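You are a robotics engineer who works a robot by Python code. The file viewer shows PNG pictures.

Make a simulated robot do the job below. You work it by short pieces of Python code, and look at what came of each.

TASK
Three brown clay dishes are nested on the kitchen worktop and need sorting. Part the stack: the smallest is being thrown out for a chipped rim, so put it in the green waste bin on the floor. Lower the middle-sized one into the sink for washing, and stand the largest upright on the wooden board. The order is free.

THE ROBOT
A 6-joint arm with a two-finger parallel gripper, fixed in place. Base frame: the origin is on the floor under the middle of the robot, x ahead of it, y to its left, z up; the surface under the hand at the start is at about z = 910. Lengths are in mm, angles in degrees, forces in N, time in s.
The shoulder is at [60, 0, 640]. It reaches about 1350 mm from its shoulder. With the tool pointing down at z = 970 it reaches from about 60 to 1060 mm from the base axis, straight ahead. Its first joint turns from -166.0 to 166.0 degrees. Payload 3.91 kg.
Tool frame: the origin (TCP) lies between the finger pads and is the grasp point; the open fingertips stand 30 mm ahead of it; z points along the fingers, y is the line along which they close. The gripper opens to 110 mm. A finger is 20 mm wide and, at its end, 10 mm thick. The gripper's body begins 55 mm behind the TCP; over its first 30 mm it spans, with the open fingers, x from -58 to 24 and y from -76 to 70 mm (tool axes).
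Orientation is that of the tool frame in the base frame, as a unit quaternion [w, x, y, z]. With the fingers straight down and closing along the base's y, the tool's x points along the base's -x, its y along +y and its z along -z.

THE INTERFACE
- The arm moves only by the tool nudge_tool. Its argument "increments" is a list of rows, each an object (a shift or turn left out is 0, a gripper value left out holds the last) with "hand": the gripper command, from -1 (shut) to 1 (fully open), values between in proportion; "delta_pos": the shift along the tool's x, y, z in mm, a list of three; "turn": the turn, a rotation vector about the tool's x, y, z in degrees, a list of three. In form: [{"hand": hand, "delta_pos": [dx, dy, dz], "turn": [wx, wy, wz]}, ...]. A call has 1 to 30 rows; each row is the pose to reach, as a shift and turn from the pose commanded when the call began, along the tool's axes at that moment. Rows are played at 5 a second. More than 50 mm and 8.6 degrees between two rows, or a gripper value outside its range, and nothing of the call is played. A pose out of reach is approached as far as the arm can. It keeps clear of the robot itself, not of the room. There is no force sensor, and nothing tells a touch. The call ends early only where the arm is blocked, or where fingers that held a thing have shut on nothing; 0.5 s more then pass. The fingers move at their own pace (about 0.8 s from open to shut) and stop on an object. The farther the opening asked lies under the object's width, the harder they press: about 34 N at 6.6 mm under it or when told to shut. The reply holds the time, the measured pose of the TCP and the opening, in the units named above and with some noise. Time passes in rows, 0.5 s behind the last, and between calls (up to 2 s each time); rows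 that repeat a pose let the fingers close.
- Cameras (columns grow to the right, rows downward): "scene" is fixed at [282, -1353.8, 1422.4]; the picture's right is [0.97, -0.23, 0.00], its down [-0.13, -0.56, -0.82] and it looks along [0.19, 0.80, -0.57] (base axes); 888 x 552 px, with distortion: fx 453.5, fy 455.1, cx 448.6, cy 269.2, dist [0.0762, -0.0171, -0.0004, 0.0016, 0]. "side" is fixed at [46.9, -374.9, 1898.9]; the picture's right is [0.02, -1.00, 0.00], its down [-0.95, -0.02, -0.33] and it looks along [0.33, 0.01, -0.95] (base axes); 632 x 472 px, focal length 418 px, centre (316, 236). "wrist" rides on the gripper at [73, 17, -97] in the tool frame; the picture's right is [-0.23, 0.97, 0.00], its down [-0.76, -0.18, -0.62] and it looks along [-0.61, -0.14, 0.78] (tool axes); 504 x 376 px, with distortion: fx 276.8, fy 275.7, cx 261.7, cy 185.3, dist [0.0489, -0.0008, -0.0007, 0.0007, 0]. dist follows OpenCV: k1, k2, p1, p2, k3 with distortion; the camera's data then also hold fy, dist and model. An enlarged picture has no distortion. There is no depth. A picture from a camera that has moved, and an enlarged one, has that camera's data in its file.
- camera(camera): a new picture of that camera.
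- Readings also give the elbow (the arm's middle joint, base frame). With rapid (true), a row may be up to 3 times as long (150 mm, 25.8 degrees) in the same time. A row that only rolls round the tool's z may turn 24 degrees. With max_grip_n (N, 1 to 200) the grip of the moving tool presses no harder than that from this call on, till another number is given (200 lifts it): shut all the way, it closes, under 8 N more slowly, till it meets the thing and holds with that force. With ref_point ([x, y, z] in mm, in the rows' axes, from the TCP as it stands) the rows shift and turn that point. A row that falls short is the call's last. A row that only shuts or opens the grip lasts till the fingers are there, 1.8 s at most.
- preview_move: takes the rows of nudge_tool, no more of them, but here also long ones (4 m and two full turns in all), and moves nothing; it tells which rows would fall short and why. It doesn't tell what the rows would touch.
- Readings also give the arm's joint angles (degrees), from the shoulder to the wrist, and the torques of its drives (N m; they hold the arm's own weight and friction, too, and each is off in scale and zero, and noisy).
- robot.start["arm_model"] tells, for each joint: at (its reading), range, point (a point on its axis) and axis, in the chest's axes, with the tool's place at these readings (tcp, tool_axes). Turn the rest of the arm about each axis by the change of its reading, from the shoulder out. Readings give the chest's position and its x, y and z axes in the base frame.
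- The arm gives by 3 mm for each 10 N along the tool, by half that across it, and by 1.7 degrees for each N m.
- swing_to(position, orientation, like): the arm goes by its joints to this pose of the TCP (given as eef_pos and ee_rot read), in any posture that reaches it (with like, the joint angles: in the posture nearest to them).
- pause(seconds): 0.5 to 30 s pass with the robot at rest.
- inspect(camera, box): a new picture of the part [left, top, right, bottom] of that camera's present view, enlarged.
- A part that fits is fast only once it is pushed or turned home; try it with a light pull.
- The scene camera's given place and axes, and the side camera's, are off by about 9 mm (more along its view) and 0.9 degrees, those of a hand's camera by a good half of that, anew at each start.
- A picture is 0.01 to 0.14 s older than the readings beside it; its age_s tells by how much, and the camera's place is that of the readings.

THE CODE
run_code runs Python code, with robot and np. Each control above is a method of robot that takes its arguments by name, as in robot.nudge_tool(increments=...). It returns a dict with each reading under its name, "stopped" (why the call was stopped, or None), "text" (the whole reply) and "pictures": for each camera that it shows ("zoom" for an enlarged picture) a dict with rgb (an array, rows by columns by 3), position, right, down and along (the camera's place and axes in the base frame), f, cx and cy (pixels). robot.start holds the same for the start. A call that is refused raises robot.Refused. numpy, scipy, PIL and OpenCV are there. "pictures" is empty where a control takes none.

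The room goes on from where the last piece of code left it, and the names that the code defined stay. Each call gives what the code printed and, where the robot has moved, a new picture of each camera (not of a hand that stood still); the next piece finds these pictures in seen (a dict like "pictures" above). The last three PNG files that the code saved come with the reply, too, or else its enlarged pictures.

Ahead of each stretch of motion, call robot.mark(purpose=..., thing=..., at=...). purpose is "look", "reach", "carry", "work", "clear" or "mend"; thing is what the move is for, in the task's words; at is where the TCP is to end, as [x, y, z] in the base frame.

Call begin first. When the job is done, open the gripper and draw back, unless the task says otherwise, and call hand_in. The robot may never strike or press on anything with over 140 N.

Request:
begin()

```text
The code runs in /workdir/runs/start0.
time: 0.0
eef_pos: [448.6, -433.0, 1215.7]
ee_rot: [0.0, 0.0, 1.0, 0.001]
grip_width: 110.1
joint angles: [48.2, 1.7, 0.0, 72.7, 0.0, 105.5, -48.2]
joint torques: [0.95, -18.29, 0.53, -26.41, 0.05, -0.02, 0.11]
elbow: [101.7, -44.3, 1232.3]
chest position: [62.5, 0.5, 638.8]
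chest axes: [[1.0, 0.0004, -0.0024], [-0.0004, 1.0, 0.0016], [0.0024, -0.0016, 1.0]]
at 0 s; pictures: scene, wrist, side
```

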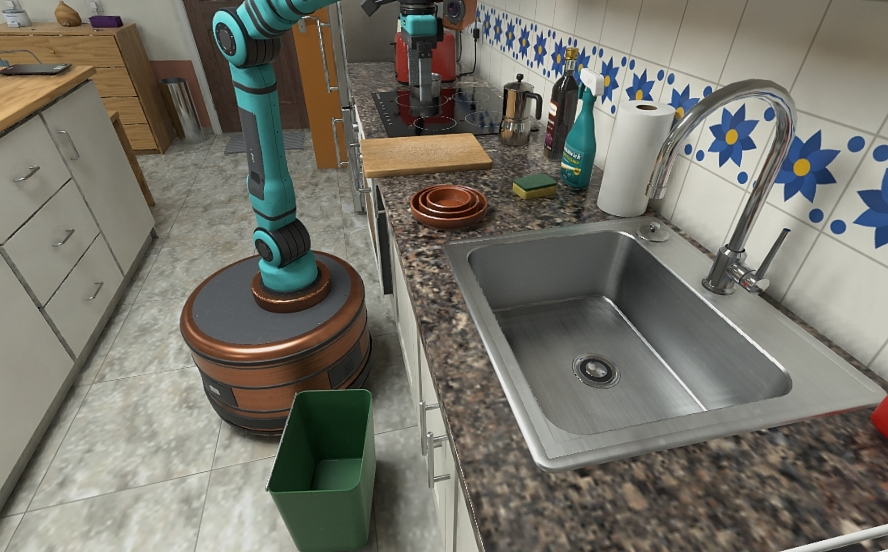

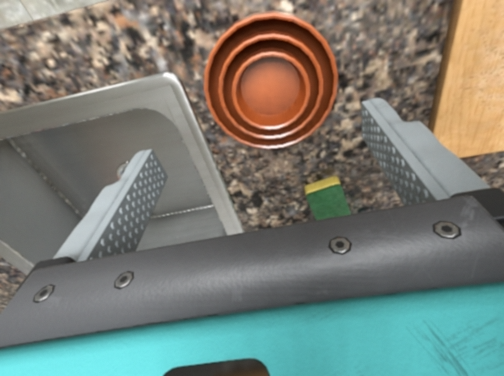

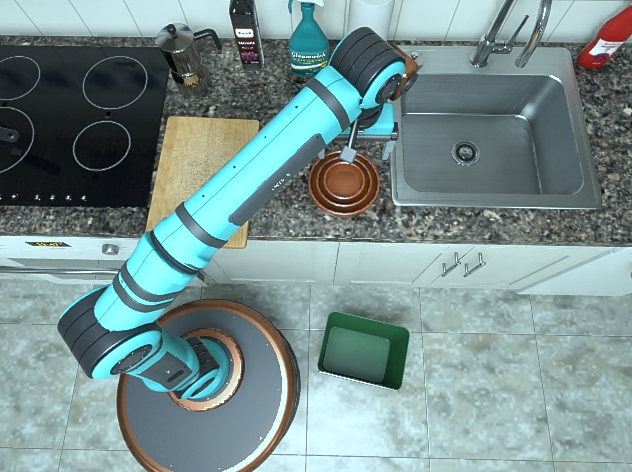

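```python
import pprint
print(robot.start.keys())
pprint.pprint(robot.start['arm_model'])
for k,p in robot.start['pictures'].items():
    print(k,{a:b for a,b in p.items() if a!='rgb'})
a=robot.inspect(camera='scene',box=[390,165,510,245])
b=robot.inspect(camera='side',box=[295,135,400,225])
c=robot.inspect(camera='wrist',box=[190,0,360,160])
for r in (a,b,c):
    print(r['text']); print({a:(b if a!='rgb' else b.shape) for a,b in r['pictures']['zoom'].items()})
```

```text
dict_keys(['stopped', 'text', 'time', 'eef_pos', 'ee_rot', 'grip_width', 'joint angles', 'joint torques', 'elbow', 'chest position', 'chest axes', 'pictures', 'arm_model'])
{'at': [48.23, 1.68, 0.0, 72.72, 0.05, 105.52, -48.23],
 'axis': [[0.0024, -0.0016, -1.0],
          [0.7458, 0.6662, 0.0007],
          [0.0, 0.0, 0.0],
          [0.7458, 0.6662, 0.0007],
          [0.641, -0.7179, 0.2715],
          [0.7457, 0.6663, 0.0015],
          [0.0039, -0.0021, -1.0]],
 'point': [[-1.2, 0.8, -149.3],
           [-1.5, 1.0, 0.7],
           [1.6, -2.6, 178.4],
           [39.5, -45.5, 592.0],
           [143.3, -161.9, 684.1],
           [381.9, -429.0, 785.1],
           [382.1, -429.2, 715.1]],
 'range': [[-164.0, 164.0],
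           [-84.0, 118.0],
           [0.0, 0.0],
           [2.0, 147.0],
           [-164.0, 164.0],
           [-115.0, 115.0],
           [-172.0, 172.0]],
 'slides': [False, False, False, False, False, False, False],
 'tcp': [382.7, -429.5, 580.1],
 'tool_axes': [[-1.0, -0.0002, -0.0039],
               [-0.0002, 1.0, -0.0021],
               [0.0039, -0.0021, -1.0]]}
scene {'position': array([  282. , -1353.8,  1422.4]), 'right': array([ 0.9734, -0.2292,  0.    ]), 'down': array([-0.1307, -0.5551, -0.8215]), 'along': array([ 0.1883,  0.7996, -0.5702]), 'f': 453.5, 'cx': 448.6, 'cy': 269.2, 'fy': 455.1, 'dist': array([ 0.0762, -0.0171, -0.0004,  0.0016,  0.    ]), 'model': 'radial', 'age_s': 0.096}
wrist {'position': array([ 375.7, -416.3, 1312.8]), 'right': array([0.2267, 0.974 , 0.0012]), 'down': array([ 0.7613, -0.1779,  0.6235]), 'along': array([ 0.6075, -0.1404, -0.7818]), 'f': 276.8, 'cx': 261.7, 'cy': 185.3, 'fy': 275.7, 'dist': array([ 0.0489, -0.0008, -0.0007,  0.0007,  0.    ]), 'model': 'radial', 'age_s': 0.095}
side {'position': array([  46.9, -374.9, 1898.9]), 'right': array([ 0.0195, -0.9998,  0.    ]), 'down': array([-0.9451, -0.0184, -0.3263]), 'along': array([ 0.3263,  0.0064, -0.9453]), 'f': 417.8, 'cx': 316.0, 'cy': 236.0, 'age_s': 0.097}
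6.93 times; it has an f, cx and cy of its own
{'position': array([  282. , -1353.8,  1422.4]), 'right': array([ 0.9734, -0.2292,  0.    ]), 'down': array([-0.1307, -0.5551, -0.8215]), 'along': array([ 0.1883,  0.7996, -0.5702]), 'f': 3141.0, 'cx': 434.6, 'cy': 716.0, 'age_s': 0.096, 'rgb': (549, 888, 3)}
5.24 times; it has an f, cx and cy of its own
{'position': array([  46.9, -374.9, 1898.9]), 'right': array([ 0.0195, -0.9998,  0.    ]), 'down': array([-0.9451, -0.0184, -0.3263]), 'along': array([ 0.3263,  0.0064, -0.9453]), 'f': 2191.2, 'cx': 150.8, 'cy': 529.7, 'age_s': 0.097, 'rgb': (472, 632, 3)}
2.40 times; it has an f, cx and cy of its own
{'position': array([ 375.7, -416.3, 1312.8]), 'right': array([0.2267, 0.974 , 0.0012]), 'down': array([ 0.7613, -0.1779,  0.6235]), 'along': array([ 0.6075, -0.1404, -0.7818]), 'f': 665.0, 'cx': 220.6, 'cy': 436.9, 'age_s': 0.095, 'rgb': (376, 504, 3)}
at 0 s; pictures: 002_zoom.png, 003_zoom.png, 004_zoom.png
```

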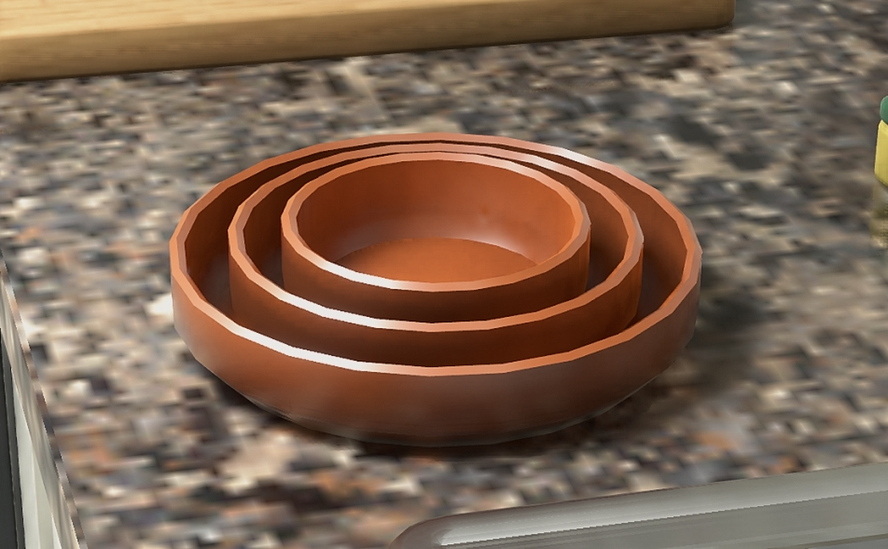

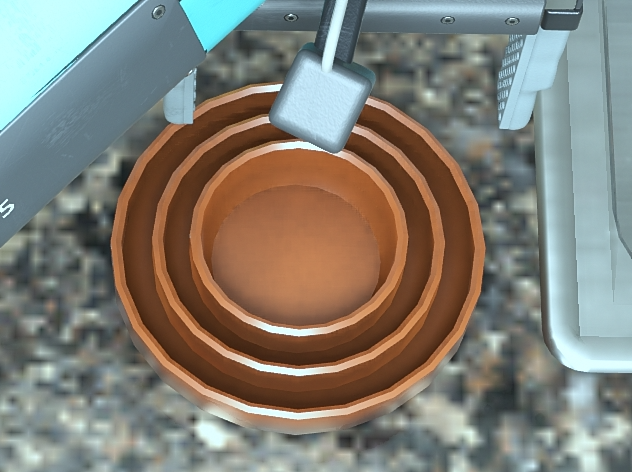

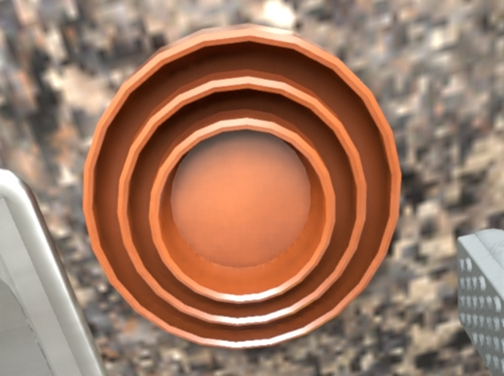

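```python
import cv2
from PIL import Image, ImageDraw
from scipy.optimize import least_squares
from scipy.spatial.transform import Rotation as Rot
Z={'scene':a['pictures']['zoom'],'side':b['pictures']['zoom'],'wrist':c['pictures']['zoom']}
S=robot.start['pictures']
def ray(p,u,v):
    if 'dist' in p:
        K=np.array([[p['f'],0,p['cx']],[0,p['fy'],p['cy']],[0,0,1]])
        x,y=cv2.undistortPoints(np.array([[[u,v]]],float),K,np.array(p['dist']))[0,0]
    else: x,y=(u-p['cx'])/p['f'],(v-p['cy'])/p.get('fy',p['f'])
    d=p['along']+x*p['right']+y*p['down']; return d/np.linalg.norm(d)
def onz(p,u,v,z):
    d=ray(p,u,v); return p['position']+d*(z-p['position'][2])/d[2]
def proj(p,P):
    P=np.atleast_2d(P)-p['position']
    x=P@p['right']/(P@p['along']); y=P@p['down']/(P@p['along'])
    if 'dist' in p:
        k1,k2,p1,p2,k3=p['dist']; r2=x*x+y*y; g=1+k1*r2+k2*r2*r2+k3*r2**3
        x,y=x*g+2*p1*x*y+p2*(r2+2*x*x), y*g+p1*(r2+2*y*y)+2*p2*x*y
    return np.c_[p['cx']+p['f']*x,p['cy']+p.get('fy',p['f'])*y]
def tri(obs):
    A=np.zeros((3,3));B=np.zeros(3)
    for p,u,v in obs:
        d=ray(p,u,v);M=np.eye(3)-np.outer(d,d);A+=M;B+=M@p['position']
    X=np.linalg.solve(A,B)
    return X,[round(float(np.linalg.norm(np.cross(X-p['position'],ray(p,u,v)))),1) for p,u,v in obs]
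pts={'L':{'scene':[(170,255),(702,252),(435,132),(430,376)],'side':[(111,245),(485,247),(255,84),(300,420)],'wrist':[(83,195),(402,185),(245,27),(243,348)]},
'M':{'scene':[(229,238),(643,236),(435,143),(430,331)],'side':[(153,243),(445,243),(260,114),(300,376)],'wrist':[(118,205),(367,195),(245,76),(245,324)]},
'S':{'scene':[(281,220),(591,220),(435,152),(435,291)],'side':[(190,237),(409,237),(300,141),(300,336)],'wrist':[(150,210),(336,205),(245,118),(243,302)]}}
def circ(P):
    P=np.array(P)[:,:2];A=np.c_[2*P,np.ones(len(P))];s=np.linalg.lstsq(A,(P**2).sum(1),rcond=None)[0]
    r=np.sqrt(s[2]+s[0]**2+s[1]**2);return np.round([s[0],s[1],r,np.std(np.linalg.norm(P-s[:2],axis=1))],1)
np.set_printoptions(suppress=True,precision=2)
for k in pts:
  for z in (940,950,960,970):
    print(k,z,[ (cam,circ([onz(Z[cam],u,v,z) for u,v in pts[k][cam]])) for cam in Z])
z1=robot.inspect(camera='scene',box=[430,200,888,490])['pictures']['zoom']
z2=robot.inspect(camera='side',box=[380,30,620,220])['pictures']['zoom']
z3=robot.inspect(camera='wrist',box=[0,40,260,280])['pictures']['zoom']
```

```text
L 940 [('scene', array([ 506.8, -401.4,   92.2,    1.1])), ('side', array([ 525. , -436.8,   90.9,    0.2])), ('wrist', array([ 509.5, -434.6,   89.1,    0.1]))]
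L 950 [('scene', array([ 502.1, -421.1,   90.3,    1. ])), ('side', array([ 520. , -436.2,   89.9,    0.2])), ('wrist', array([ 505.9, -434.1,   86.7,    0.1]))]
L 960 [('scene', array([ 497.4, -440.9,   88.4,    1. ])), ('side', array([ 515. , -435.6,   89. ,    0.2])), ('wrist', array([ 502.4, -433.6,   84.3,    0.1]))]
L 970 [('scene', array([ 492.8, -460.6,   86.5,    1. ])), ('side', array([ 510.1, -434.9,   88. ,    0.2])), ('wrist', array([ 498.8, -433.1,   81.9,    0.1]))]
M 940 [('scene', array([ 509.2, -391.2,   72.4,    0.8])), ('side', array([ 527.9, -437.3,   71.1,    0.3])), ('wrist', array([ 511.3, -434.8,   70. ,    0. ]))]
M 950 [('scene', array([ 504.5, -411.2,   70.9,    0.8])), ('side', array([ 522.9, -436.7,   70.4,    0.3])), ('wrist', array([ 507.6, -434.3,   68.1,    0. ]))]
M 960 [('scene', array([ 499.7, -431.1,   69.4,    0.8])), ('side', array([ 517.8, -436. ,   69.7,    0.3])), ('wrist', array([ 504. , -433.8,   66.2,    0. ]))]
M 970 [('scene', array([ 495. , -451.1,   67.9,    0.7])), ('side', array([ 512.8, -435.4,   68.9,    0.3])), ('wrist', array([ 500.4, -433.3,   64.3,    0. ]))]
S 940 [('scene', array([ 511.5, -381.1,   54.5,    0.5])), ('side', array([ 529.6, -437.6,   52.8,    0.3])), ('wrist', array([ 513.4, -434.9,   52.6,    0. ]))]
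S 950 [('scene', array([ 506.8, -401.3,   53.4,    0.5])), ('side', array([ 524.6, -437. ,   52.3,    0.3])), ('wrist', array([ 509.7, -434.4,   51.2,    0. ]))]
S 960 [('scene', array([ 502. , -421.5,   52.3,    0.5])), ('side', array([ 519.5, -436.3,   51.7,    0.3])), ('wrist', array([ 506. , -433.9,   49.8,    0. ]))]
S 970 [('scene', array([ 497.3, -441.6,   51.1,    0.4])), ('side', array([ 514.5, -435.7,   51.2,    0.3])), ('wrist', array([ 502.3, -433.4,   48.4,    0. ]))]
at 0 s; pictures: 005_zoom.png, 006_zoom.png, 007_zoom.png
```

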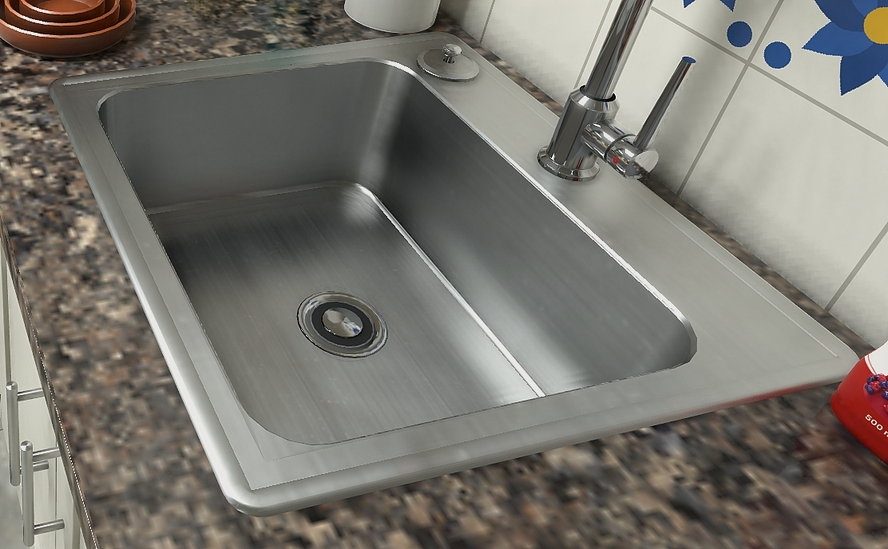

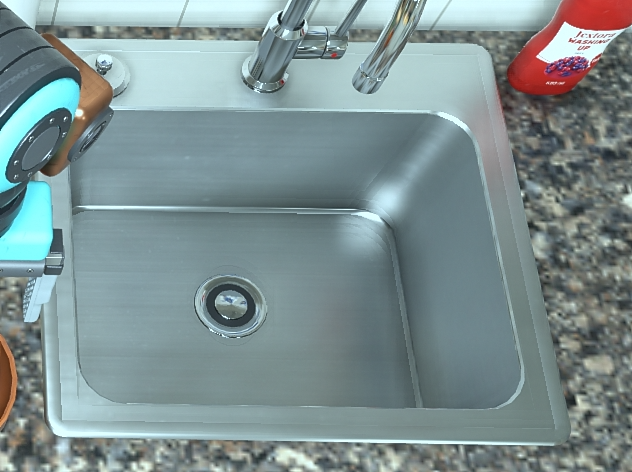

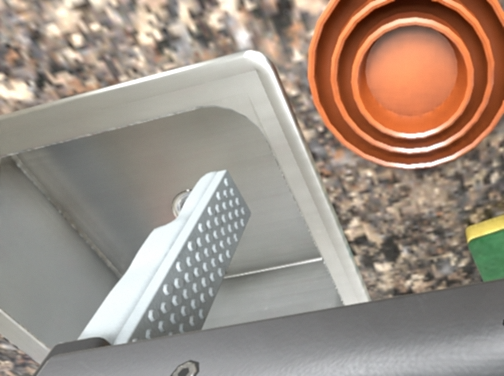

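```python
z4=robot.inspect(camera='scene',box=[230,375,420,552])['pictures']['zoom']
z5=robot.inspect(camera='side',box=[300,295,430,405])['pictures']['zoom']
z6=robot.inspect(camera='scene',box=[345,110,575,250])['pictures']['zoom']
```

```text
at 0 s; pictures: 008_zoom.png, 009_zoom.png, 010_zoom.png
```

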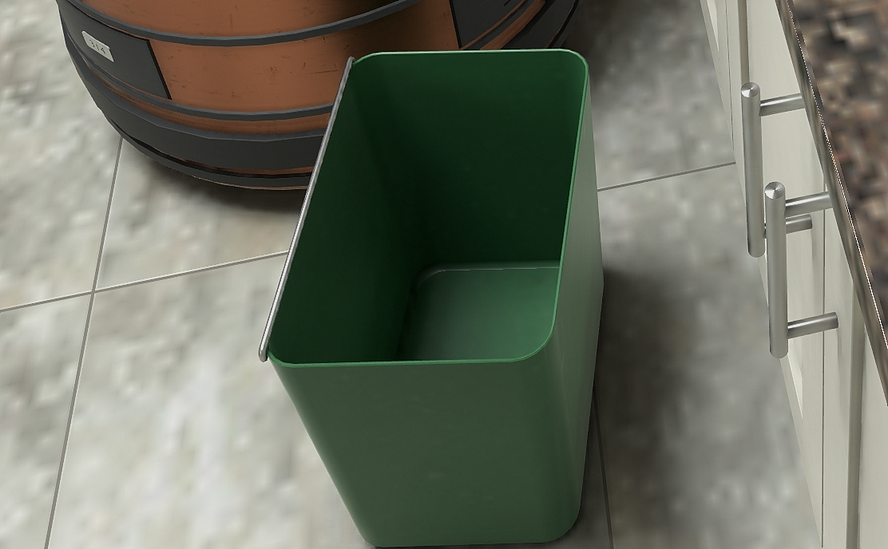

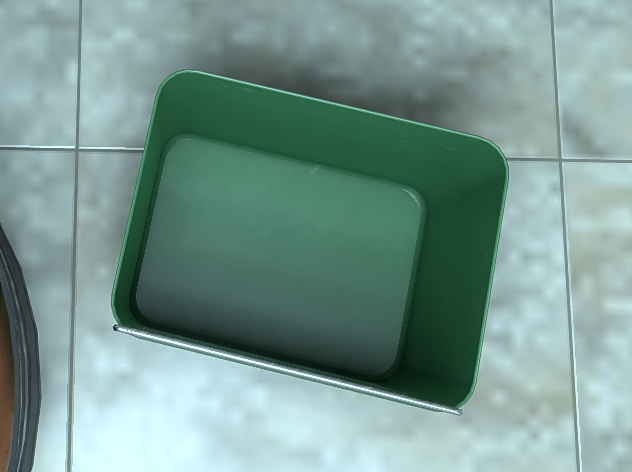

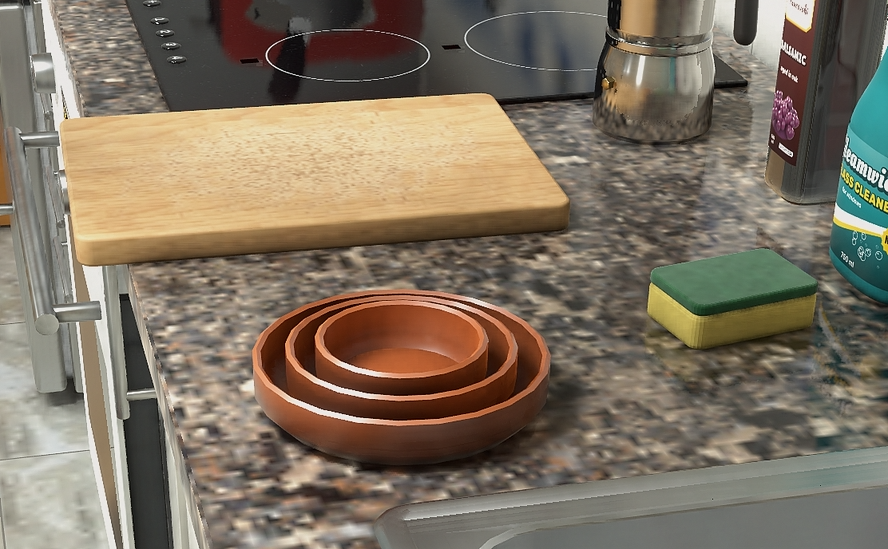

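```python
z7=robot.inspect(camera='scene',box=[345,0,505,115])['pictures']['zoom']
z8=robot.inspect(camera='side',box=[305,90,420,180])['pictures']['zoom']
z9=robot.inspect(camera='wrist',box=[335,80,504,220])['pictures']['zoom']
```

```text
at 0 s; pictures: 011_zoom.png, 012_zoom.png, 013_zoom.png
```

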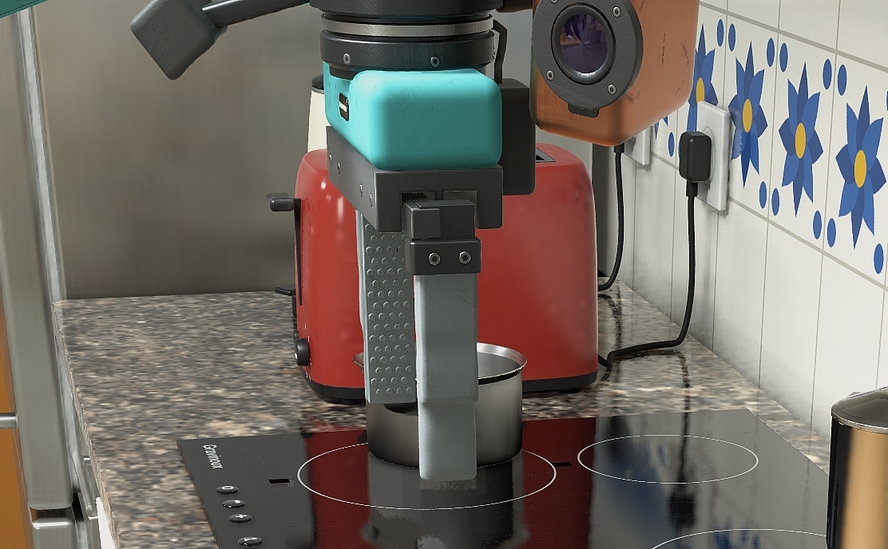

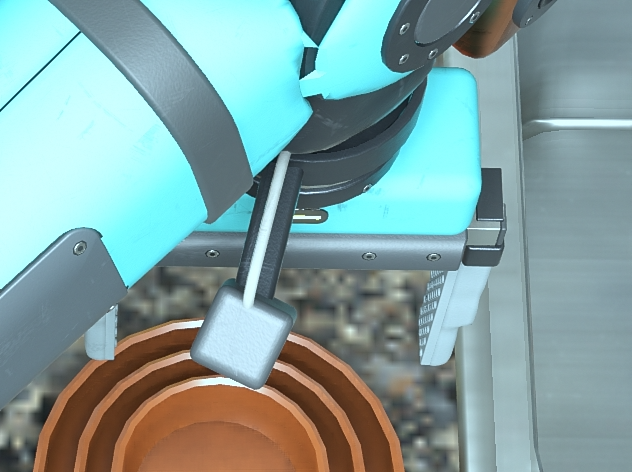

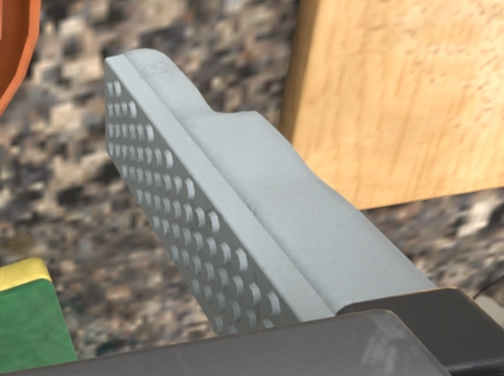

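```python
z10=robot.inspect(camera='wrist',box=[30,135,200,275])['pictures']['zoom']
z11=robot.inspect(camera='side',box=[120,100,320,260])['pictures']['zoom']
z12=robot.inspect(camera='wrist',box=[270,0,504,225])['pictures']['zoom']
```

```text
at 0 s; pictures: 014_zoom.png, 015_zoom.png, 016_zoom.png
```

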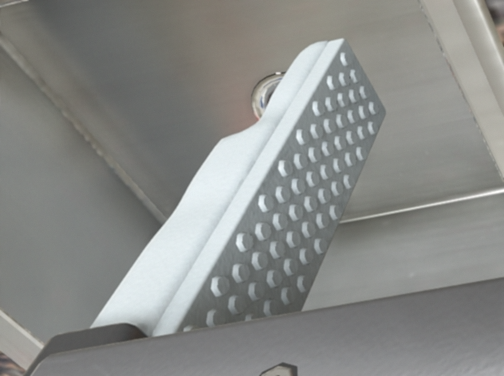

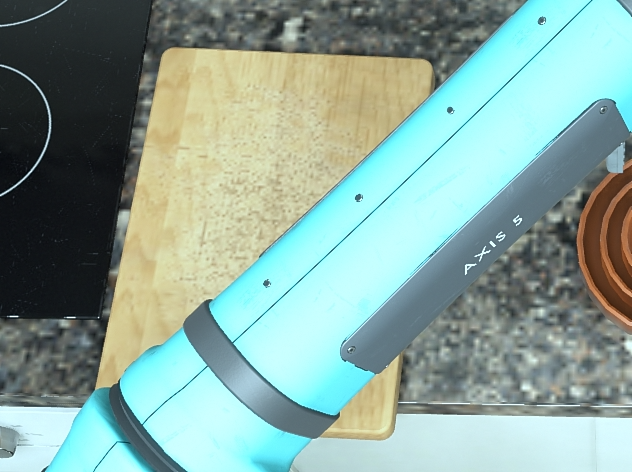

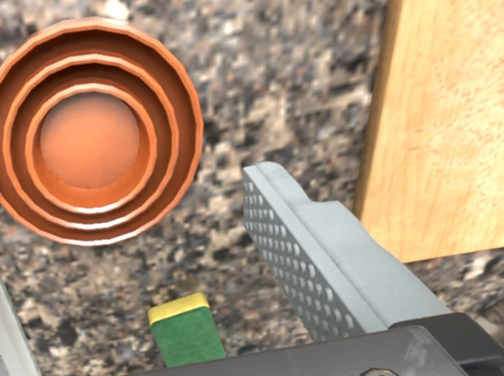

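```python
def Rq(q): return Rot.from_quat([q[1],q[2],q[3],q[0]]).as_matrix()
P0=np.array(robot.start['eef_pos']);R0=Rq(robot.start['ee_rot'])
T=lambda v:P0+R0@np.array(v,float)
known=[('wrist',z9,(10,55,30),(105,57)),('wrist',z9,(-10,55,30),(107,152)),('wrist',z10,(10,-55,30),(344,38)),('wrist',z10,(-10,-55,30),(386,112)),
('scene',z7,(10,55,30),(370,403)),('scene',z7,(0,-64,30),(448,480)),('side',z8,(10,-55,30),(420,364)),('side',z8,(10,55,30),(114,360))]
for cam,p,X,uv in known: print(cam,proj(p,T(X)),uv)
# finger profile on the plane x=+10 (tool)
def on_tool_x(p,u,v,x,P=P0,R=R0):
    o=R.T@(p['position']-P);d=R.T@ray(p,u,v);return o+d*(x-o[0])/d[0]
for uv in [(105,57),(125,52),(150,49),(170,58),(213,110),(255,111),(325,183),(432,285),(305,320)]: print(uv,on_tool_x(z9,*uv,10))
for uv in [(344,38),(330,41),(308,46),(262,118),(222,138),(170,220),(92,325),(180,330)]: print(uv,on_tool_x(z10,*uv,10))
```

```text
wrist [[129.8   66.52]] (105, 57)
wrist [[128.77 163.68]] (107, 152)
wrist [[356.37  41.04]] (344, 38)
wrist [[398.84 119.18]] (386, 112)
scene [[389.84 425.99]] (370, 403)
scene [[469.59 502.27]] (448, 480)
side [[402.01 395.58]] (420, 364)
side [[101.28 390.08]] (114, 360)
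(105, 57) [10.   52.31 35.83]
(125, 52) [10.   55.96 36.12]
(150, 49) [10.   60.08 35.17]
(170, 58) [10.   61.85 29.99]
(213, 110) [10.   61.45  9.64]
(255, 111) [10.   66.48  6.93]
(325, 183) [ 10.    66.45 -13.86]
(432, 285) [ 10.    67.08 -34.97]
(305, 320) [ 10.    53.39 -37.09]
(344, 38) [ 10.   -58.5   32.47]
(330, 41) [ 10.   -61.58  32.46]
(308, 46) [ 10.   -66.4   32.32]
(262, 118) [ 10.   -66.18   8.14]
(222, 138) [ 10.   -72.17   4.16]
(170, 220) [ 10.   -71.17 -16.13]
(92, 325) [ 10.   -72.15 -35.48]
(180, 330) [ 10.   -57.16 -38.81]
at 0 s; pictures: none, as the robot has not moved
```

```python
cams=['scene','side','wrist']
def corr(p,e):
    A=np.c_[p['right'],p['down'],p['along']]
    B=A@Rot.from_rotvec(np.radians(e[3:])).as_matrix()
    q={k:v for k,v in p.items()};q['position']=p['position']+A@e[:3];q['right'],q['down'],q['along']=B.T
    return q
common={
'rodA':([('scene',z4,(351,59)),('side',z5,(115,327))],None),
'rodB':([('scene',z4,(262,359)),('side',z5,(461,412))],None),
'drain':([('scene',z1,(342,324)),('side',z2,(231,306))],None),
'plug':([('scene',z1,(452,49)),('side',z2,(104,60))],None),
'sinkNR':([('scene',z1,(250,490)),('side',z2,(556,429))],None),
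'sinkNL':([('scene',z1,(64,85)),('side',z2,(62,420)),('wrist',z3,(250,68))],None),
'spA':([('scene',z6,(650,277)),('wrist',z12,(208,306))],None),
'spB':([('scene',z6,(694,311)),('wrist',z12,(150,324))],None),
'tile':([('scene',z4,(93,291))],0),
}
del common['tile']
names=list(common)
X0=[tri([(p,*uv) for _,p,uv in common[n][0]]) for n in names]
for n,x in zip(names,X0): print(n,x)
circ_obs=[(k,cam,Z[cam],pts[k][cam]) for k in 'LMS' for cam in cams]
def res(x,show=False):
    E={cam:x[6*i:6*i+6] for i,cam in enumerate(cams)};r=[]
    for cam in cams:
        s=np.array([5,5,9,.55,.55,.55])*(0.55 if cam=='wrist' else 1); r+=list(E[cam]/s)
    for cam,p,X,uv in known:
        q=corr(p,E[cam]);d=np.linalg.norm(T(X)-q['position'])
        e=(proj(q,T(X))[0]-uv)/p['f']*d
        if show: print('known',cam,e)
        r+=list(e/(0.5 if cam=='wrist' else 1.2))
    C={k:x[18+4*i:22+4*i] for i,k in enumerate('LMS')}
    for k,cam,p,uvs in circ_obs:
        q=corr(p,E[cam]); e=[np.linalg.norm(onz(q,u,v,C[k][2])[:2]-C[k][:2])-C[k][3] for u,v in uvs]
        if show: print(k,cam,np.array(e))
        r+=list(np.array(e)/0.6)
    for i,n in enumerate(names):
        X=x[30+3*i:33+3*i]
        for cam,p,uv in common[n][0]:
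            q=corr(p,E[cam]);d=np.linalg.norm(X-q['position'])
            e=(proj(q,X)[0]-uv)/p['f']*d
            if show: print(n,cam,e,X)
            r+=list(e/1.8)
    return np.array(r)
x0=np.r_[np.zeros(18),505,-434,951,87,505,-434,956,68,505,-434,961,50,np.concatenate([x[0] for x in X0])]
sol=least_squares(res,x0,loss='soft_l1');res(sol.x,True)
sd=np.sqrt(np.diag(np.linalg.inv(sol.jac.T@sol.jac)))
print(sol.x[:18].reshape(3,6));print(sol.x[18:30].reshape(3,4));print(sd[18:30].reshape(3,4))
E={cam:sol.x[6*i:6*i+6] for i,cam in enumerate(cams)}
```

```text
rodA (array([  66.34, -384.45,  369.32]), [10.8, 10.8])
rodB (array([   8.76, -663.12,  365.44]), [9.0, 9.0])
drain (array([ 706.21, -821.19,  765.37]), [9.3, 9.3])
plug (array([ 903.44, -631.48,  955.61]), [11.2, 11.2])
sinkNR (array([  474.93, -1070.17,   933.7 ]), [6.7, 6.7])
sinkNL (array([ 474.44, -571.86,  929.8 ]), [6.6, 9.0, 2.6])
spA (array([ 683.41, -354.05,  951.21]), [0.4, 0.4])
spB (array([ 691.4 , -412.51,  953.08]), [0.0, 0.0])
known wrist [0.05 0.17]
known wrist [-0.06  0.44]
known wrist [-0.06 -0.73]
known wrist [0.2  0.04]
known scene [-0.23 -0.69]
known scene [ 0.61 -0.25]
known side [-0.17  1.33]
known side [0.29 0.49]
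L scene [-0.2  -0.01  0.12  0.09]
L side [-0.05 -0.04 -0.02  0.2 ]
L wrist [-0.09 -0.07  0.03  0.04]
M scene [-0.03 -0.08  0.04  0.03]
M side [-0.06  0.12  0.59  0.24]
M wrist [-0.13 -0.12 -0.13 -0.34]
S scene [0.27 0.32 0.14 0.09]
S side [ 0.2   0.44 -1.01 -0.07]
S wrist [-0.28 -0.04 -0.48 -0.04]
rodA scene [ 0.38 -0.11] [  64.43 -376.97  335.06]
rodA side [0.09 0.41] [  64.43 -376.97  335.06]
rodB scene [ 0.37 -0.09] [   5.2  -659.99  333.34]
rodB side [0.11 0.41] [   5.2  -659.99  333.34]
drain scene [-0.58  0.34] [ 714.11 -819.23  743.48]
drain side [ 0.04 -0.67] [ 714.11 -819.23  743.48]
plug scene [ 0.53 -0.4 ] [ 912.18 -628.31  937.79]
plug side [-0.12  0.65] [ 912.18 -628.31  937.79]
sinkNR scene [ 0.09 -0.05] [  478.92 -1068.59   916.25]
sinkNR side [0.   0.09] [  478.92 -1068.59   916.25]
sinkNL scene [-0.91 -0.18] [ 477.4  -570.92  915.53]
sinkNL side [2.86 0.73] [ 477.4  -570.92  915.53]
sinkNL wrist [2.36 0.77] [ 477.4  -570.92  915.53]
spA scene [ 0.16 -0.13] [ 698.69 -347.71  936.72]
spA wrist [-0.04 -0.2 ] [ 698.69 -347.71  936.72]
spB scene [ 0.33 -0.28] [ 705.33 -409.03  940.31]
spB wrist [-0.08 -0.45] [ 705.33 -409.03  940.31]
[[-0.34 -1.59  0.35 -0.58  0.59 -0.2 ]
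 [-1.57  1.75  8.95 -0.5  -0.2  -0.16]
 [ 3.16  2.18 -2.25  0.1   0.04  0.34]]
[[ 510.15 -430.34  943.     89.11]
 [ 510.18 -430.42  948.09   69.18]
 [ 510.11 -430.35  952.94   51.36]]
[[1.28 1.08 1.97 0.54]
 [1.24 1.05 1.93 0.44]
 [1.23 1.03 1.9  0.36]]
at 0 s; pictures: none, as the robot has not moved
```

```python
cs=lambda p:corr(p,E['scene']); cd=lambda p:corr(p,E['side']); cw=lambda p:corr(p,E['wrist'])
print('bin rim side')
rim_side=[(190,71),(340,104),(485,138),(508,172),(492,285),(474,392),(445,409),(290,372),(128,331),(112,300),(133,200),(158,92)]
rim_scene=[(380,53),(470,51),(560,49),(588,72),(571,200),(553,335),(515,361),(400,363),(290,365)]
for z in (325,335):
    print(z,np.array([onz(cd(z5),u,v,z)[:2] for u,v in rim_side]).round(0).tolist())
    print(z,np.array([onz(cs(z4),u,v,z)[:2] for u,v in rim_scene]).round(0).tolist())
bot=[(190,137),(300,161),(408,187),(423,210),(412,285),(398,358),(370,375),(260,351),(150,325),(135,298),(148,225),(165,152)]
print('bot',np.array([onz(cd(z5),u,v,5)[:2] for u,v in bot]).round(0).tolist())
print('bot scene',[onz(cs(z4),u,v,5).round(0) for u,v in [(445,266),(555,264),(415,290),(385,546),(545,542)]])
print('board',tri([(cs(z6),492,92),(cd(z11),163,47)]),tri([(cs(z6),571,199),(cd(z11),433,59)]),tri([(cs(z6),75,238),(cd(z11),391,436)]))
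print('board edges',[onz(cs(z6),u,v,930).round(0) for u,v in [(492,92),(571,199),(75,238),(57,119)]])
print('sink rim',[onz(cd(z2),u,v,915).round(0) for u,v in [(72,200),(77,370),(130,405),(480,408),(523,370),(478,150),(430,113),(150,109)]])
print('sink floor',[onz(cd(z2),u,v,742).round(0) for u,v in [(80,210),(350,213),(390,240),(415,400),(195,305),(267,305)]],[onz(cs(z1),u,v,742).round(0) for u,v in [(150,213),(330,185),(375,200),(540,395)]])
print('spout',tri([(cs(S['scene']),655,196),(cd(z2),365,85)]))
y1=robot.inspect(camera='side',box=[310,15,440,135])['pictures']['zoom']
y2=robot.inspect(camera='scene',box=[400,175,500,235])['pictures']['zoom']
y3=robot.inspect(camera='scene',box=[555,340,640,400])['pictures']['zoom']
```

```text
bin rim side
325 [[278.0, -437.0], [253.0, -567.0], [227.0, -691.0], [198.0, -709.0], [106.0, -691.0], [21.0, -673.0], [7.0, -648.0], [33.0, -522.0], [62.0, -388.0], [86.0, -374.0], [168.0, -390.0], [259.0, -410.0]]
325 [[89.0, -367.0], [171.0, -384.0], [255.0, -401.0], [278.0, -434.0], [250.0, -568.0], [224.0, -687.0], [194.0, -702.0], [107.0, -683.0], [24.0, -665.0]]
335 [[276.0, -437.0], [251.0, -566.0], [225.0, -689.0], [198.0, -707.0], [105.0, -689.0], [21.0, -671.0], [8.0, -647.0], [33.0, -521.0], [62.0, -388.0], [86.0, -374.0], [167.0, -390.0], [258.0, -410.0]]
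335 [[90.0, -376.0], [172.0, -393.0], [255.0, -410.0], [278.0, -443.0], [250.0, -575.0], [225.0, -693.0], [195.0, -708.0], [109.0, -689.0], [27.0, -671.0]]
bot [[257.0, -451.0], [235.0, -564.0], [212.0, -675.0], [189.0, -689.0], [116.0, -676.0], [46.0, -660.0], [29.0, -631.0], [49.0, -522.0], [71.0, -413.0], [97.0, -397.0], [168.0, -409.0], [241.0, -425.0]]
bot scene [array([ 103., -389.,    5.]), array([ 216., -414.,    5.]), array([  71., -410.,    5.]), array([  43., -661.,    5.]), array([ 184., -691.,    5.])]
board (array([701.83,  41.37, 930.08]), [0.8, 0.8]) (array([ 690.24, -206.22,  935.33]), [0.2, 0.2]) (array([ 335.78, -195.31,  933.53]), [0.5, 0.5])
board edges [array([703.,  43., 930.]), array([ 695., -193.,  930.]), array([ 337., -187.,  930.]), array([344.,  54., 930.])]
sink rim [array([ 742., -589.,  915.]), array([ 535., -586.,  915.]), array([ 497., -639.,  915.]), array([ 501., -996.,  915.]), array([  545., -1048.,   915.]), array([  818., -1047.,   915.]), array([  867., -1000.,   915.]), array([ 866., -683.,  915.])]
sink floor [array([ 850., -637.,  742.]), array([ 853., -985.,  742.]), array([  814., -1031.,   742.]), array([  591., -1030.,   742.]), array([ 715., -775.,  742.]), array([ 717., -865.,  742.])] [array([ 578., -606.,  742.]), array([ 814., -605.,  742.]), array([ 854., -645.,  742.]), array([ 856., -942.,  742.])]
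spout (array([ 730.23, -817.87, 1115.31]), [1.3, 1.3])
at 0 s; pictures: 017_zoom.png, 018_zoom.png, 019_zoom.png
```

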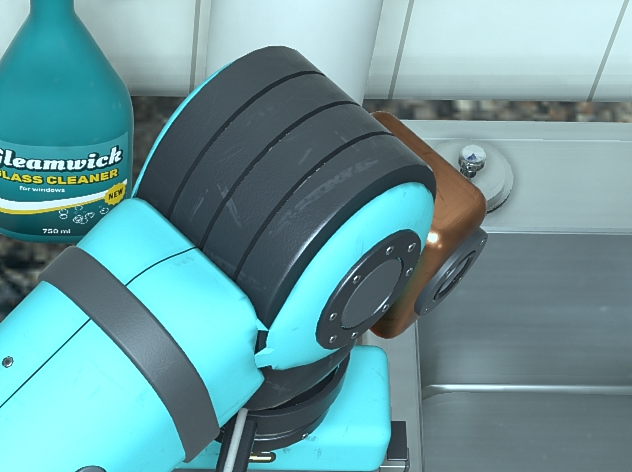

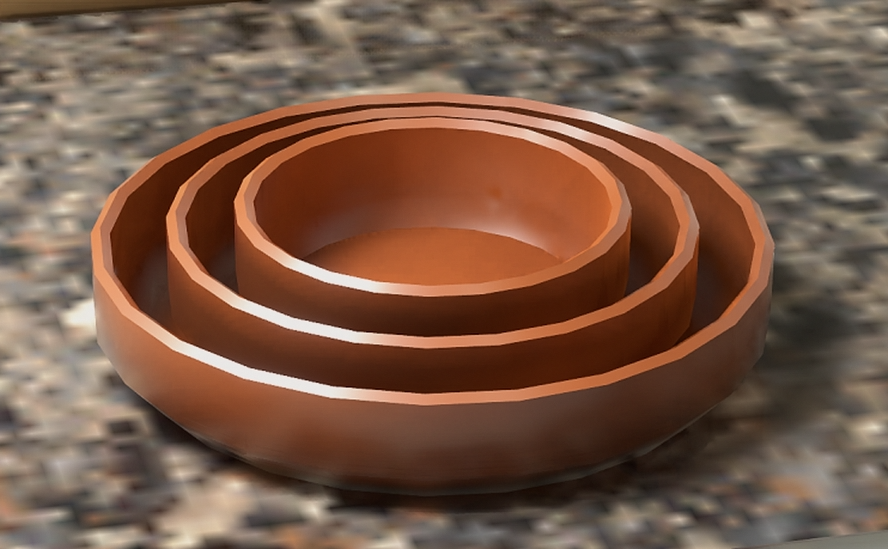

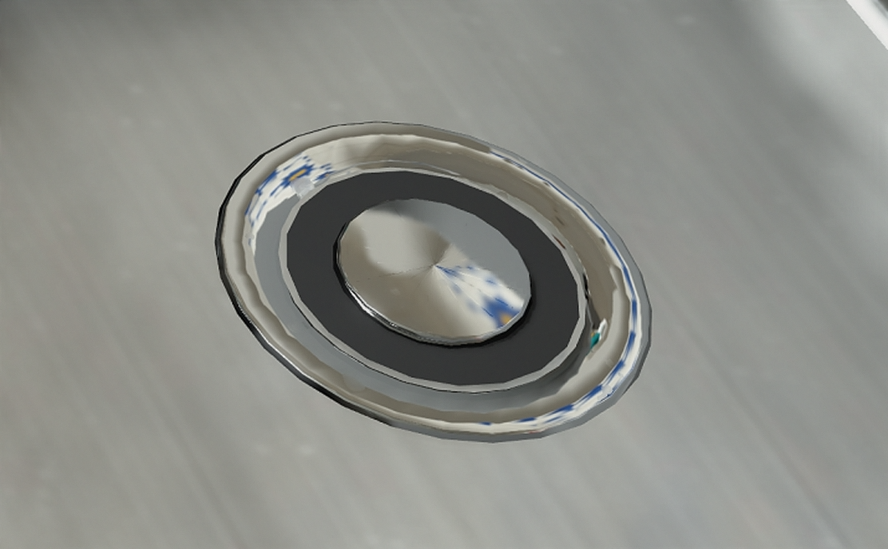

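```python
C0=np.array([510.1,-430.4])
# small dish's inner floor circle
fl=[(cd(Z['side']),[(212,250),(380,250),(297,185),(240,202),(355,205)]),(cw(Z['wrist']),[(172,200),(311,200),(243,267),(195,248),(292,247)]),(cs(y2),[(435,227),(345,238),(520,239)])]
f=lambda x:np.concatenate([[np.linalg.norm(onz(p,u,v,x[0])[:2]-C0)-x[1] for u,v in uv] for p,uv in fl])
s=least_squares(f,[925,40]);print('inner floor',s.x,s.fun)
# inner rims
for k,z,uv in (('L',943,[(110,240),(754,243),(430,393)]),('M',948,[(186,226),(680,226),(430,336)]),('S',953,[(253,205),(612,205),(430,285)])):
    print(k,[round(np.linalg.norm(onz(cs(y2),u,v,z)[:2]-C0),1) for u,v in uv])
# silhouette of the large dish: greatest radius at each height
sil=[(92,260),(95,315),(98,345),(120,380),(165,418),(215,449),(270,473),(345,489),(430,495),(520,489),(600,471),(660,444),(720,400),(760,355),(769,320)]
for z in range(904,944,3): print(z,round(min(np.linalg.norm(onz(cs(y2),u,v,z)[:2]-C0) for u,v in sil),1))
print('lens',tri([(cs(z7),583,42),(cd(y1),456,275)]))
print('camcorner',tri([(cs(z7),131,30),(cd(z8),192,352)]))
for uv in [(131,30),(172,80),(215,40)]:
    p=cs(z7);d=ray(p,*uv)
    print([R0.T@(p['position']+d*(y-p['position'][1])/d[1]-P0) for y in (-425,-405)])
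for uv in [(192,352),(258,388),(297,310),(225,280)]: print('cam',R0.T@(onz(cd(z8),*uv,1325)-P0))
for uv in [(380,113),(485,200),(380,335),(487,235),(420,315)]: print('orange',[onz(cd(y1),*uv,z)-P0 for z in (1310,1340,1370)])
for uv in [(280,47),(435,200),(135,185),(280,365)]: print('wrist',[onz(cd(y1),*uv,z)-P0 for z in (1420,1440)])
```

```text
inner floor [925.71  41.16] [-0.21  0.17 -0.11  0.31  1.01 -0.79 -0.3   0.09 -1.25  1.3  -0.47  0.04
  0.2 ]
L [np.float64(84.2), np.float64(83.7), np.float64(83.0)]
M [np.float64(64.3), np.float64(64.2), np.float64(63.1)]
S [np.float64(46.8), np.float64(46.3), np.float64(45.6)]
904 65.6
907 70.7
910 75.8
913 79.6
916 82.7
919 84.9
922 87.3
925 88.6
928 88.9
931 89.5
934 89.7
937 89.1
940 89.0
943 89.2
lens (array([ 494.25, -513.32, 1330.68]), [0.5, 0.5])
camcorner (array([ 357.46, -399.06, 1327.11]), [5.5, 5.5])
[array([  97.89,    8.22, -111.39]), array([  96.41,   28.22, -109.27])]
[array([ 84.86,   8.19, -95.42]), array([ 83.1 ,  28.19, -92.96])]
[array([  68.43,    8.22, -107.79]), array([  66.31,   28.21, -105.59])]
cam [  83.63   33.86 -109.23]
cam [  94.91   14.76 -109.27]
cam [  69.13    3.27 -109.29]
cam [  59.6    24.31 -109.25]
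orange [array([147.74, -56.4 ,  94.3 ]), array([119.37, -50.39, 124.3 ]), array([ 91.01, -44.39, 154.3 ])]
orange [array([ 101.9, -100. ,   94.3]), array([ 75.91, -91.74, 124.3 ]), array([ 49.92, -83.48, 154.3 ])]
orange [array([ 32.02, -52.47,  94.3 ]), array([  9.64, -46.67, 124.3 ]), array([-12.73, -40.87, 154.3 ])]
orange [array([ 83.63, -99.87,  94.3 ]), array([ 58.58, -91.61, 124.3 ]), array([ 33.54, -83.36, 154.3 ])]
orange [array([ 42.32, -69.57,  94.3 ]), array([ 19.41, -62.89, 124.3 ]), array([ -3.5, -56.2, 154.3])]
wrist [array([ 72.83,   0.81, 204.3 ]), array([ 52.68,   3.32, 224.3 ])]
wrist [array([  6.23, -52.27, 204.3 ]), array([-11.08, -47.51, 224.3 ])]
wrist [array([ 10.43,  52.5 , 204.3 ]), array([ -7.06,  52.8 , 224.3 ])]
wrist [array([-62.7 ,   2.79, 204.3 ]), array([-77.07,   5.21, 224.3 ])]
at 0 s; pictures: none, as the robot has not moved
```

```python
import itertools
from scipy.optimize import minimize
def Ryaw(a): return Rot.from_euler('z',a,degrees=True).as_matrix()@np.diag([-1.,1,-1])
box=lambda a,b,c:np.array(list(itertools.product(a,b,c)),float)
HAND=np.vstack([box((-24,24),(-66,66),(-55,-100)),box((-58,),(-40,40),(-55,-100)),[[84,36,-109],[98,14,-109],[70,2,-109],[90,30,-95],[92,10,-95],[85,18,-130]]])
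SH=np.array([61.,1.5])
def hull(P,yaw,side,R):
    M=Ryaw(yaw);pts_=[P+HAND@M.T]
    t=np.linspace(0,2*np.pi,24,endpoint=False)
    pts_.append(P+np.c_[R*np.cos(t),side*(R-2.5)+R*np.sin(t),t*0+28]@M.T)
    r=P[:2]-SH;r=np.r_[r/np.linalg.norm(r),0];l=np.array([-r[1],r[0],0])
    pts_.append(P+box((50,110),(-45,0,45),(90,155))@np.array([r,l,[0,0,1]]))
    pts_.append(P+np.c_[68*np.cos(t),68*np.sin(t),t*0+205])
    return np.vstack(pts_)
bu=np.array([.980,-.200,0]);bv=np.array([.200,.980,0]);BC=249.5*bu-502*bv
def binclear(X):
    d=X-BC;z=np.clip(X[:,2],0,333)/333
    hu=95+14*z-28;hv=136+16*z-28
    q=np.c_[abs(d@bu)-hu,abs(d@bv)-hv]
    return -(np.linalg.norm(np.maximum(q,0),axis=1)+np.minimum(q.max(1),0)-28)
print(BC)
for side in (1,-1):
  for yaw in range(-130,50,10):
    s=minimize(lambda x:-binclear(hull(np.r_[x,50],yaw,side,51.3)).min(),BC[:2],method='Nelder-Mead')
    print('bin',side,yaw,s.x.round(0),round(-s.fun,1))
def sinkclear(P,yaw,side):
    X=hull(P,yaw,side,69);z=np.clip((X[:,2]-742)/173,0,1)
    q=np.c_[abs(X[:,0]-682)-(174+10*z-50),abs(X[:,1]+818)-(216+14*z-50)]
    c=-(np.linalg.norm(np.maximum(q,0),axis=1)+np.minimum(q.max(1),0)-50)
    c=c[X[:,2]<935].min()
    sp=np.hypot(np.minimum(X[:,0]-730,0),X[:,1]+818).min()-14
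    dc=(P+Ryaw(yaw)@np.array([0,side*66.5,0]))[:2]
    return c,sp,np.linalg.norm(dc-[715,-819])-45-58,dc
for side in (1,-1):
  for yaw in range(-135,91,15):
    def g(x):
        c,sp,dr,_=sinkclear(np.r_[x,790],yaw,side);return -min(c,sp,dr+35)
    s=minimize(g,[610,-700],method='Nelder-Mead');print('sink',side,yaw,s.x.round(0),round(-s.fun,1),sinkclear(np.r_[s.x,790],yaw,side)[3].round(0))
```

```text
[ 144.11 -541.86    0.  ]
bin 1 -130 [ 139. -494.] 15.8
bin 1 -120 [ 134. -512.] 13.8
bin 1 -110 [ 128. -535.] 13.6
bin 1 -100 [ 130. -518.] 14.3
bin 1 -90 [ 128. -539.] 13.4
bin 1 -80 [ 133. -523.] 14.4
bin 1 -70 [ 135. -518.] 16.8
bin 1 -60 [ 134. -527.] 21.1
bin 1 -50 [ 138. -526.] 24.1
bin 1 -40 [ 143. -544.] 21.5
bin 1 -30 [ 146. -550.] 16.8
bin 1 -20 [ 149. -553.] 13.5
bin 1 -10 [ 150. -556.] 11.7
bin 1 0 [ 150. -556.] 11.4
bin 1 10 [ 149. -554.] 12.7
bin 1 20 [ 148. -552.] 14.5
bin 1 30 [ 147. -550.] 16.4
bin 1 40 [ 149. -553.] 13.5
bin -1 -130 [ 150. -556.] 10.9
bin -1 -120 [ 152. -558.] 9.1
bin -1 -110 [ 152. -560.] 8.2
bin -1 -100 [ 153. -560.] 7.8
bin -1 -90 [ 152. -559.] 8.3
bin -1 -80 [ 151. -558.] 9.7
bin -1 -70 [ 150. -556.] 11.5
bin -1 -60 [ 148. -553.] 14.2
bin -1 -50 [ 146. -549.] 17.6
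bin -1 -40 [ 143. -545.] 21.1
bin -1 -30 [ 146. -550.] 16.8
bin -1 -20 [ 149. -553.] 13.5
bin -1 -10 [ 150. -555.] 11.7
bin -1 0 [ 150. -556.] 11.4
bin -1 10 [ 149. -554.] 12.7
bin -1 20 [ 151. -536.] 13.9
bin -1 30 [ 146. -528.] 13.1
bin -1 40 [ 137. -538.] 14.0
sink 1 -135 [ 603. -689.] 31.6 [ 650. -736.]
sink 1 -120 [ 602. -698.] 30.3 [ 659. -731.]
sink 1 -105 [ 601. -710.] 29.3 [ 666. -727.]
sink 1 -90 [ 600. -720.] 32.4 [ 667. -720.]
sink 1 -75 [ 603. -719.] 31.4 [ 668. -702.]
sink 1 -60 [ 598. -729.] 26.7 [ 655. -696.]
sink 1 -45 [ 592. -742.] 25.9 [ 639. -695.]
sink 1 -30 [ 597. -747.] 19.8 [ 630. -689.]
sink 1 -15 [ 603. -747.] 13.2 [ 620. -683.]
sink 1 0 [ 607. -746.] 10.0 [ 607. -679.]
sink 1 15 [ 644. -739.] 5.9 [ 627. -675.]
sink 1 30 [ 618. -736.] 9.2 [ 585. -679.]
sink 1 45 [ 636. -732.] 12.7 [ 589. -685.]
sink 1 60 [ 644. -714.] 11.0 [ 587. -680.]
sink 1 75 [ 662. -703.] 16.9 [ 598. -686.]
sink 1 90 [ 662. -689.] 19.8 [ 596. -689.]
sink -1 -135 [ 636. -732.] 12.7 [ 589. -685.]
sink -1 -120 [ 644. -714.] 11.0 [ 587. -680.]
sink -1 -105 [ 662. -703.] 16.9 [ 598. -686.]
sink -1 -90 [ 662. -704.] 16.5 [ 596. -704.]
sink -1 -75 [ 663. -704.] 16.4 [ 598. -721.]
sink -1 -60 [ 661. -702.] 18.5 [ 603. -735.]
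sink -1 -45 [ 646. -699.] 23.4 [ 599. -746.]
sink -1 -30 [ 640. -693.] 30.7 [ 606. -751.]
sink -1 -15 [ 627. -698.] 34.2 [ 610. -762.]
sink -1 0 [ 630. -693.] 33.0 [ 630. -759.]
sink -1 15 [ 624. -690.] 26.8 [ 641. -755.]
sink -1 30 [ 617. -688.] 24.8 [ 651. -745.]
sink -1 45 [ 611. -689.] 26.3 [ 658. -736.]
sink -1 60 [ 603. -695.] 31.4 [ 661. -729.]
sink -1 75 [ 608. -696.] 36.3 [ 673. -714.]
sink -1 90 [ 607. -709.] 39.4 [ 674. -709.]
at 0 s; pictures: none, as the robot has not moved
```

```python
from scipy.spatial.transform import Slerp
cmd={'P':P0.copy(),'R':Ryaw(0),'w':110.}
hnd=lambda w:float(np.clip(w/55-1,-1,1))
def rows_of(L):
    return [{'hand':hnd(w),'delta_pos':(cmd['R'].T@(np.array(P)-cmd['P'])).tolist(),'turn':Rot.from_matrix(cmd['R'].T@R).as_rotvec(degrees=True).tolist()} for P,R,w in L]
def plan(way,v=40,blend=50,acc=12):
    # way: (P,R,w) list; rounded corners, eased ends
    W=[(cmd['P'],cmd['R'],cmd['w'])]+[(np.array(p,float),r,w) for p,r,w in way]
    d=[max(np.linalg.norm(b[0]-a[0]),Rot.from_matrix(a[1].T@b[1]).magnitude()*180/np.pi*6,1e-3) for a,b in zip(W,W[1:])]
    s=np.r_[0,np.cumsum(d)];Ls=s[-1]
    rv=np.array([Rot.from_matrix(w[1]@W[0][1].T).as_rotvec() for w in W])
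    V=np.c_[[w[0] for w in W],rv,[w[2] for w in W]]
    n=1
    while True:
        st=np.array([min(v,acc*(i+1),acc*(n-i)*0.8) for i in range(n)])
        if st.sum()>=Ls:break
        n+=1
    out=[]
    for t in np.cumsum(st)/st.sum()*Ls:
        b_=max(0,min(blend,t,Ls-t));tt=np.linspace(t-b_,t+b_,21)
        x=np.array([np.interp(tt,s,V[:,j]).mean() for j in range(7)])
        out.append((x[:3],Rot.from_rotvec(x[3:6]).as_matrix()@W[0][1],x[6]))
    return out
def play(L,**kw):
    global last
    assert len(L)<=30,len(L)
    last=robot.nudge_tool(increments=rows_of(L),**kw)
    cmd['P'],cmd['R'],cmd['w']=np.array(L[-1][0],float),L[-1][1],L[-1][2]
    print(last['text']);print('cmd',cmd['P'],'err',np.array(last['eef_pos'])-cmd['P'],Rot.from_matrix(Rq(last['ee_rot'])@cmd['R'].T).as_rotvec(degrees=True))
    if last['stopped']: raise RuntimeError(last['stopped'])
    return last
tgt=[510.1,-477.5,1001]
L=plan([([505,-473.5,1045],Ryaw(0),15),(tgt,Ryaw(0),15)],blend=25)
print(robot.preview_move(increments=rows_of(L))['text'])
robot.mark(purpose='reach',thing='smallest dish',at=[510,-474,965])
play(L)
h1=robot.inspect(camera='wrist',box=[190,80,360,210]);h2=robot.inspect(camera='scene',box=[400,150,500,230]);h3=robot.inspect(camera='side',box=[305,140,400,220])
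print(h1.keys())
```

```text
every row is in reach
time: 3.2
eef_pos: [509.6, -475.7, 1002.5]
ee_rot: [-0.001, 0.0, 1.0, -0.001]
grip_width: 15.3
joint angles: [46.7, 5.4, 0.0, 91.1, -0.2, 83.4, -46.7]
joint torques: [0.75, -22.07, 0.47, -28.54, -0.19, -0.01, 0.14]
elbow: [129.9, -74.0, 1224.6]
joints allow a turn about the tool's z of: [210.0, -120.0]
chest position: [62.7, 0.3, 638.8]
chest axes: [[1.0, 0.0, -0.0027], [0.0, 1.0, 0.0019], [0.0027, -0.0019, 1.0]]
cmd [ 510.1 -477.5 1001. ] err [-0.5  1.8  1.5] [-0.11  0.11  0.  ]
dict_keys(['stopped', 'text', '2.90 times; it has an f, cx and cy of its own', 'pictures'])
at 3 s; pictures: scene, wrist, side, 022_zoom.png, 023_zoom.png, 024_zoom.png
```

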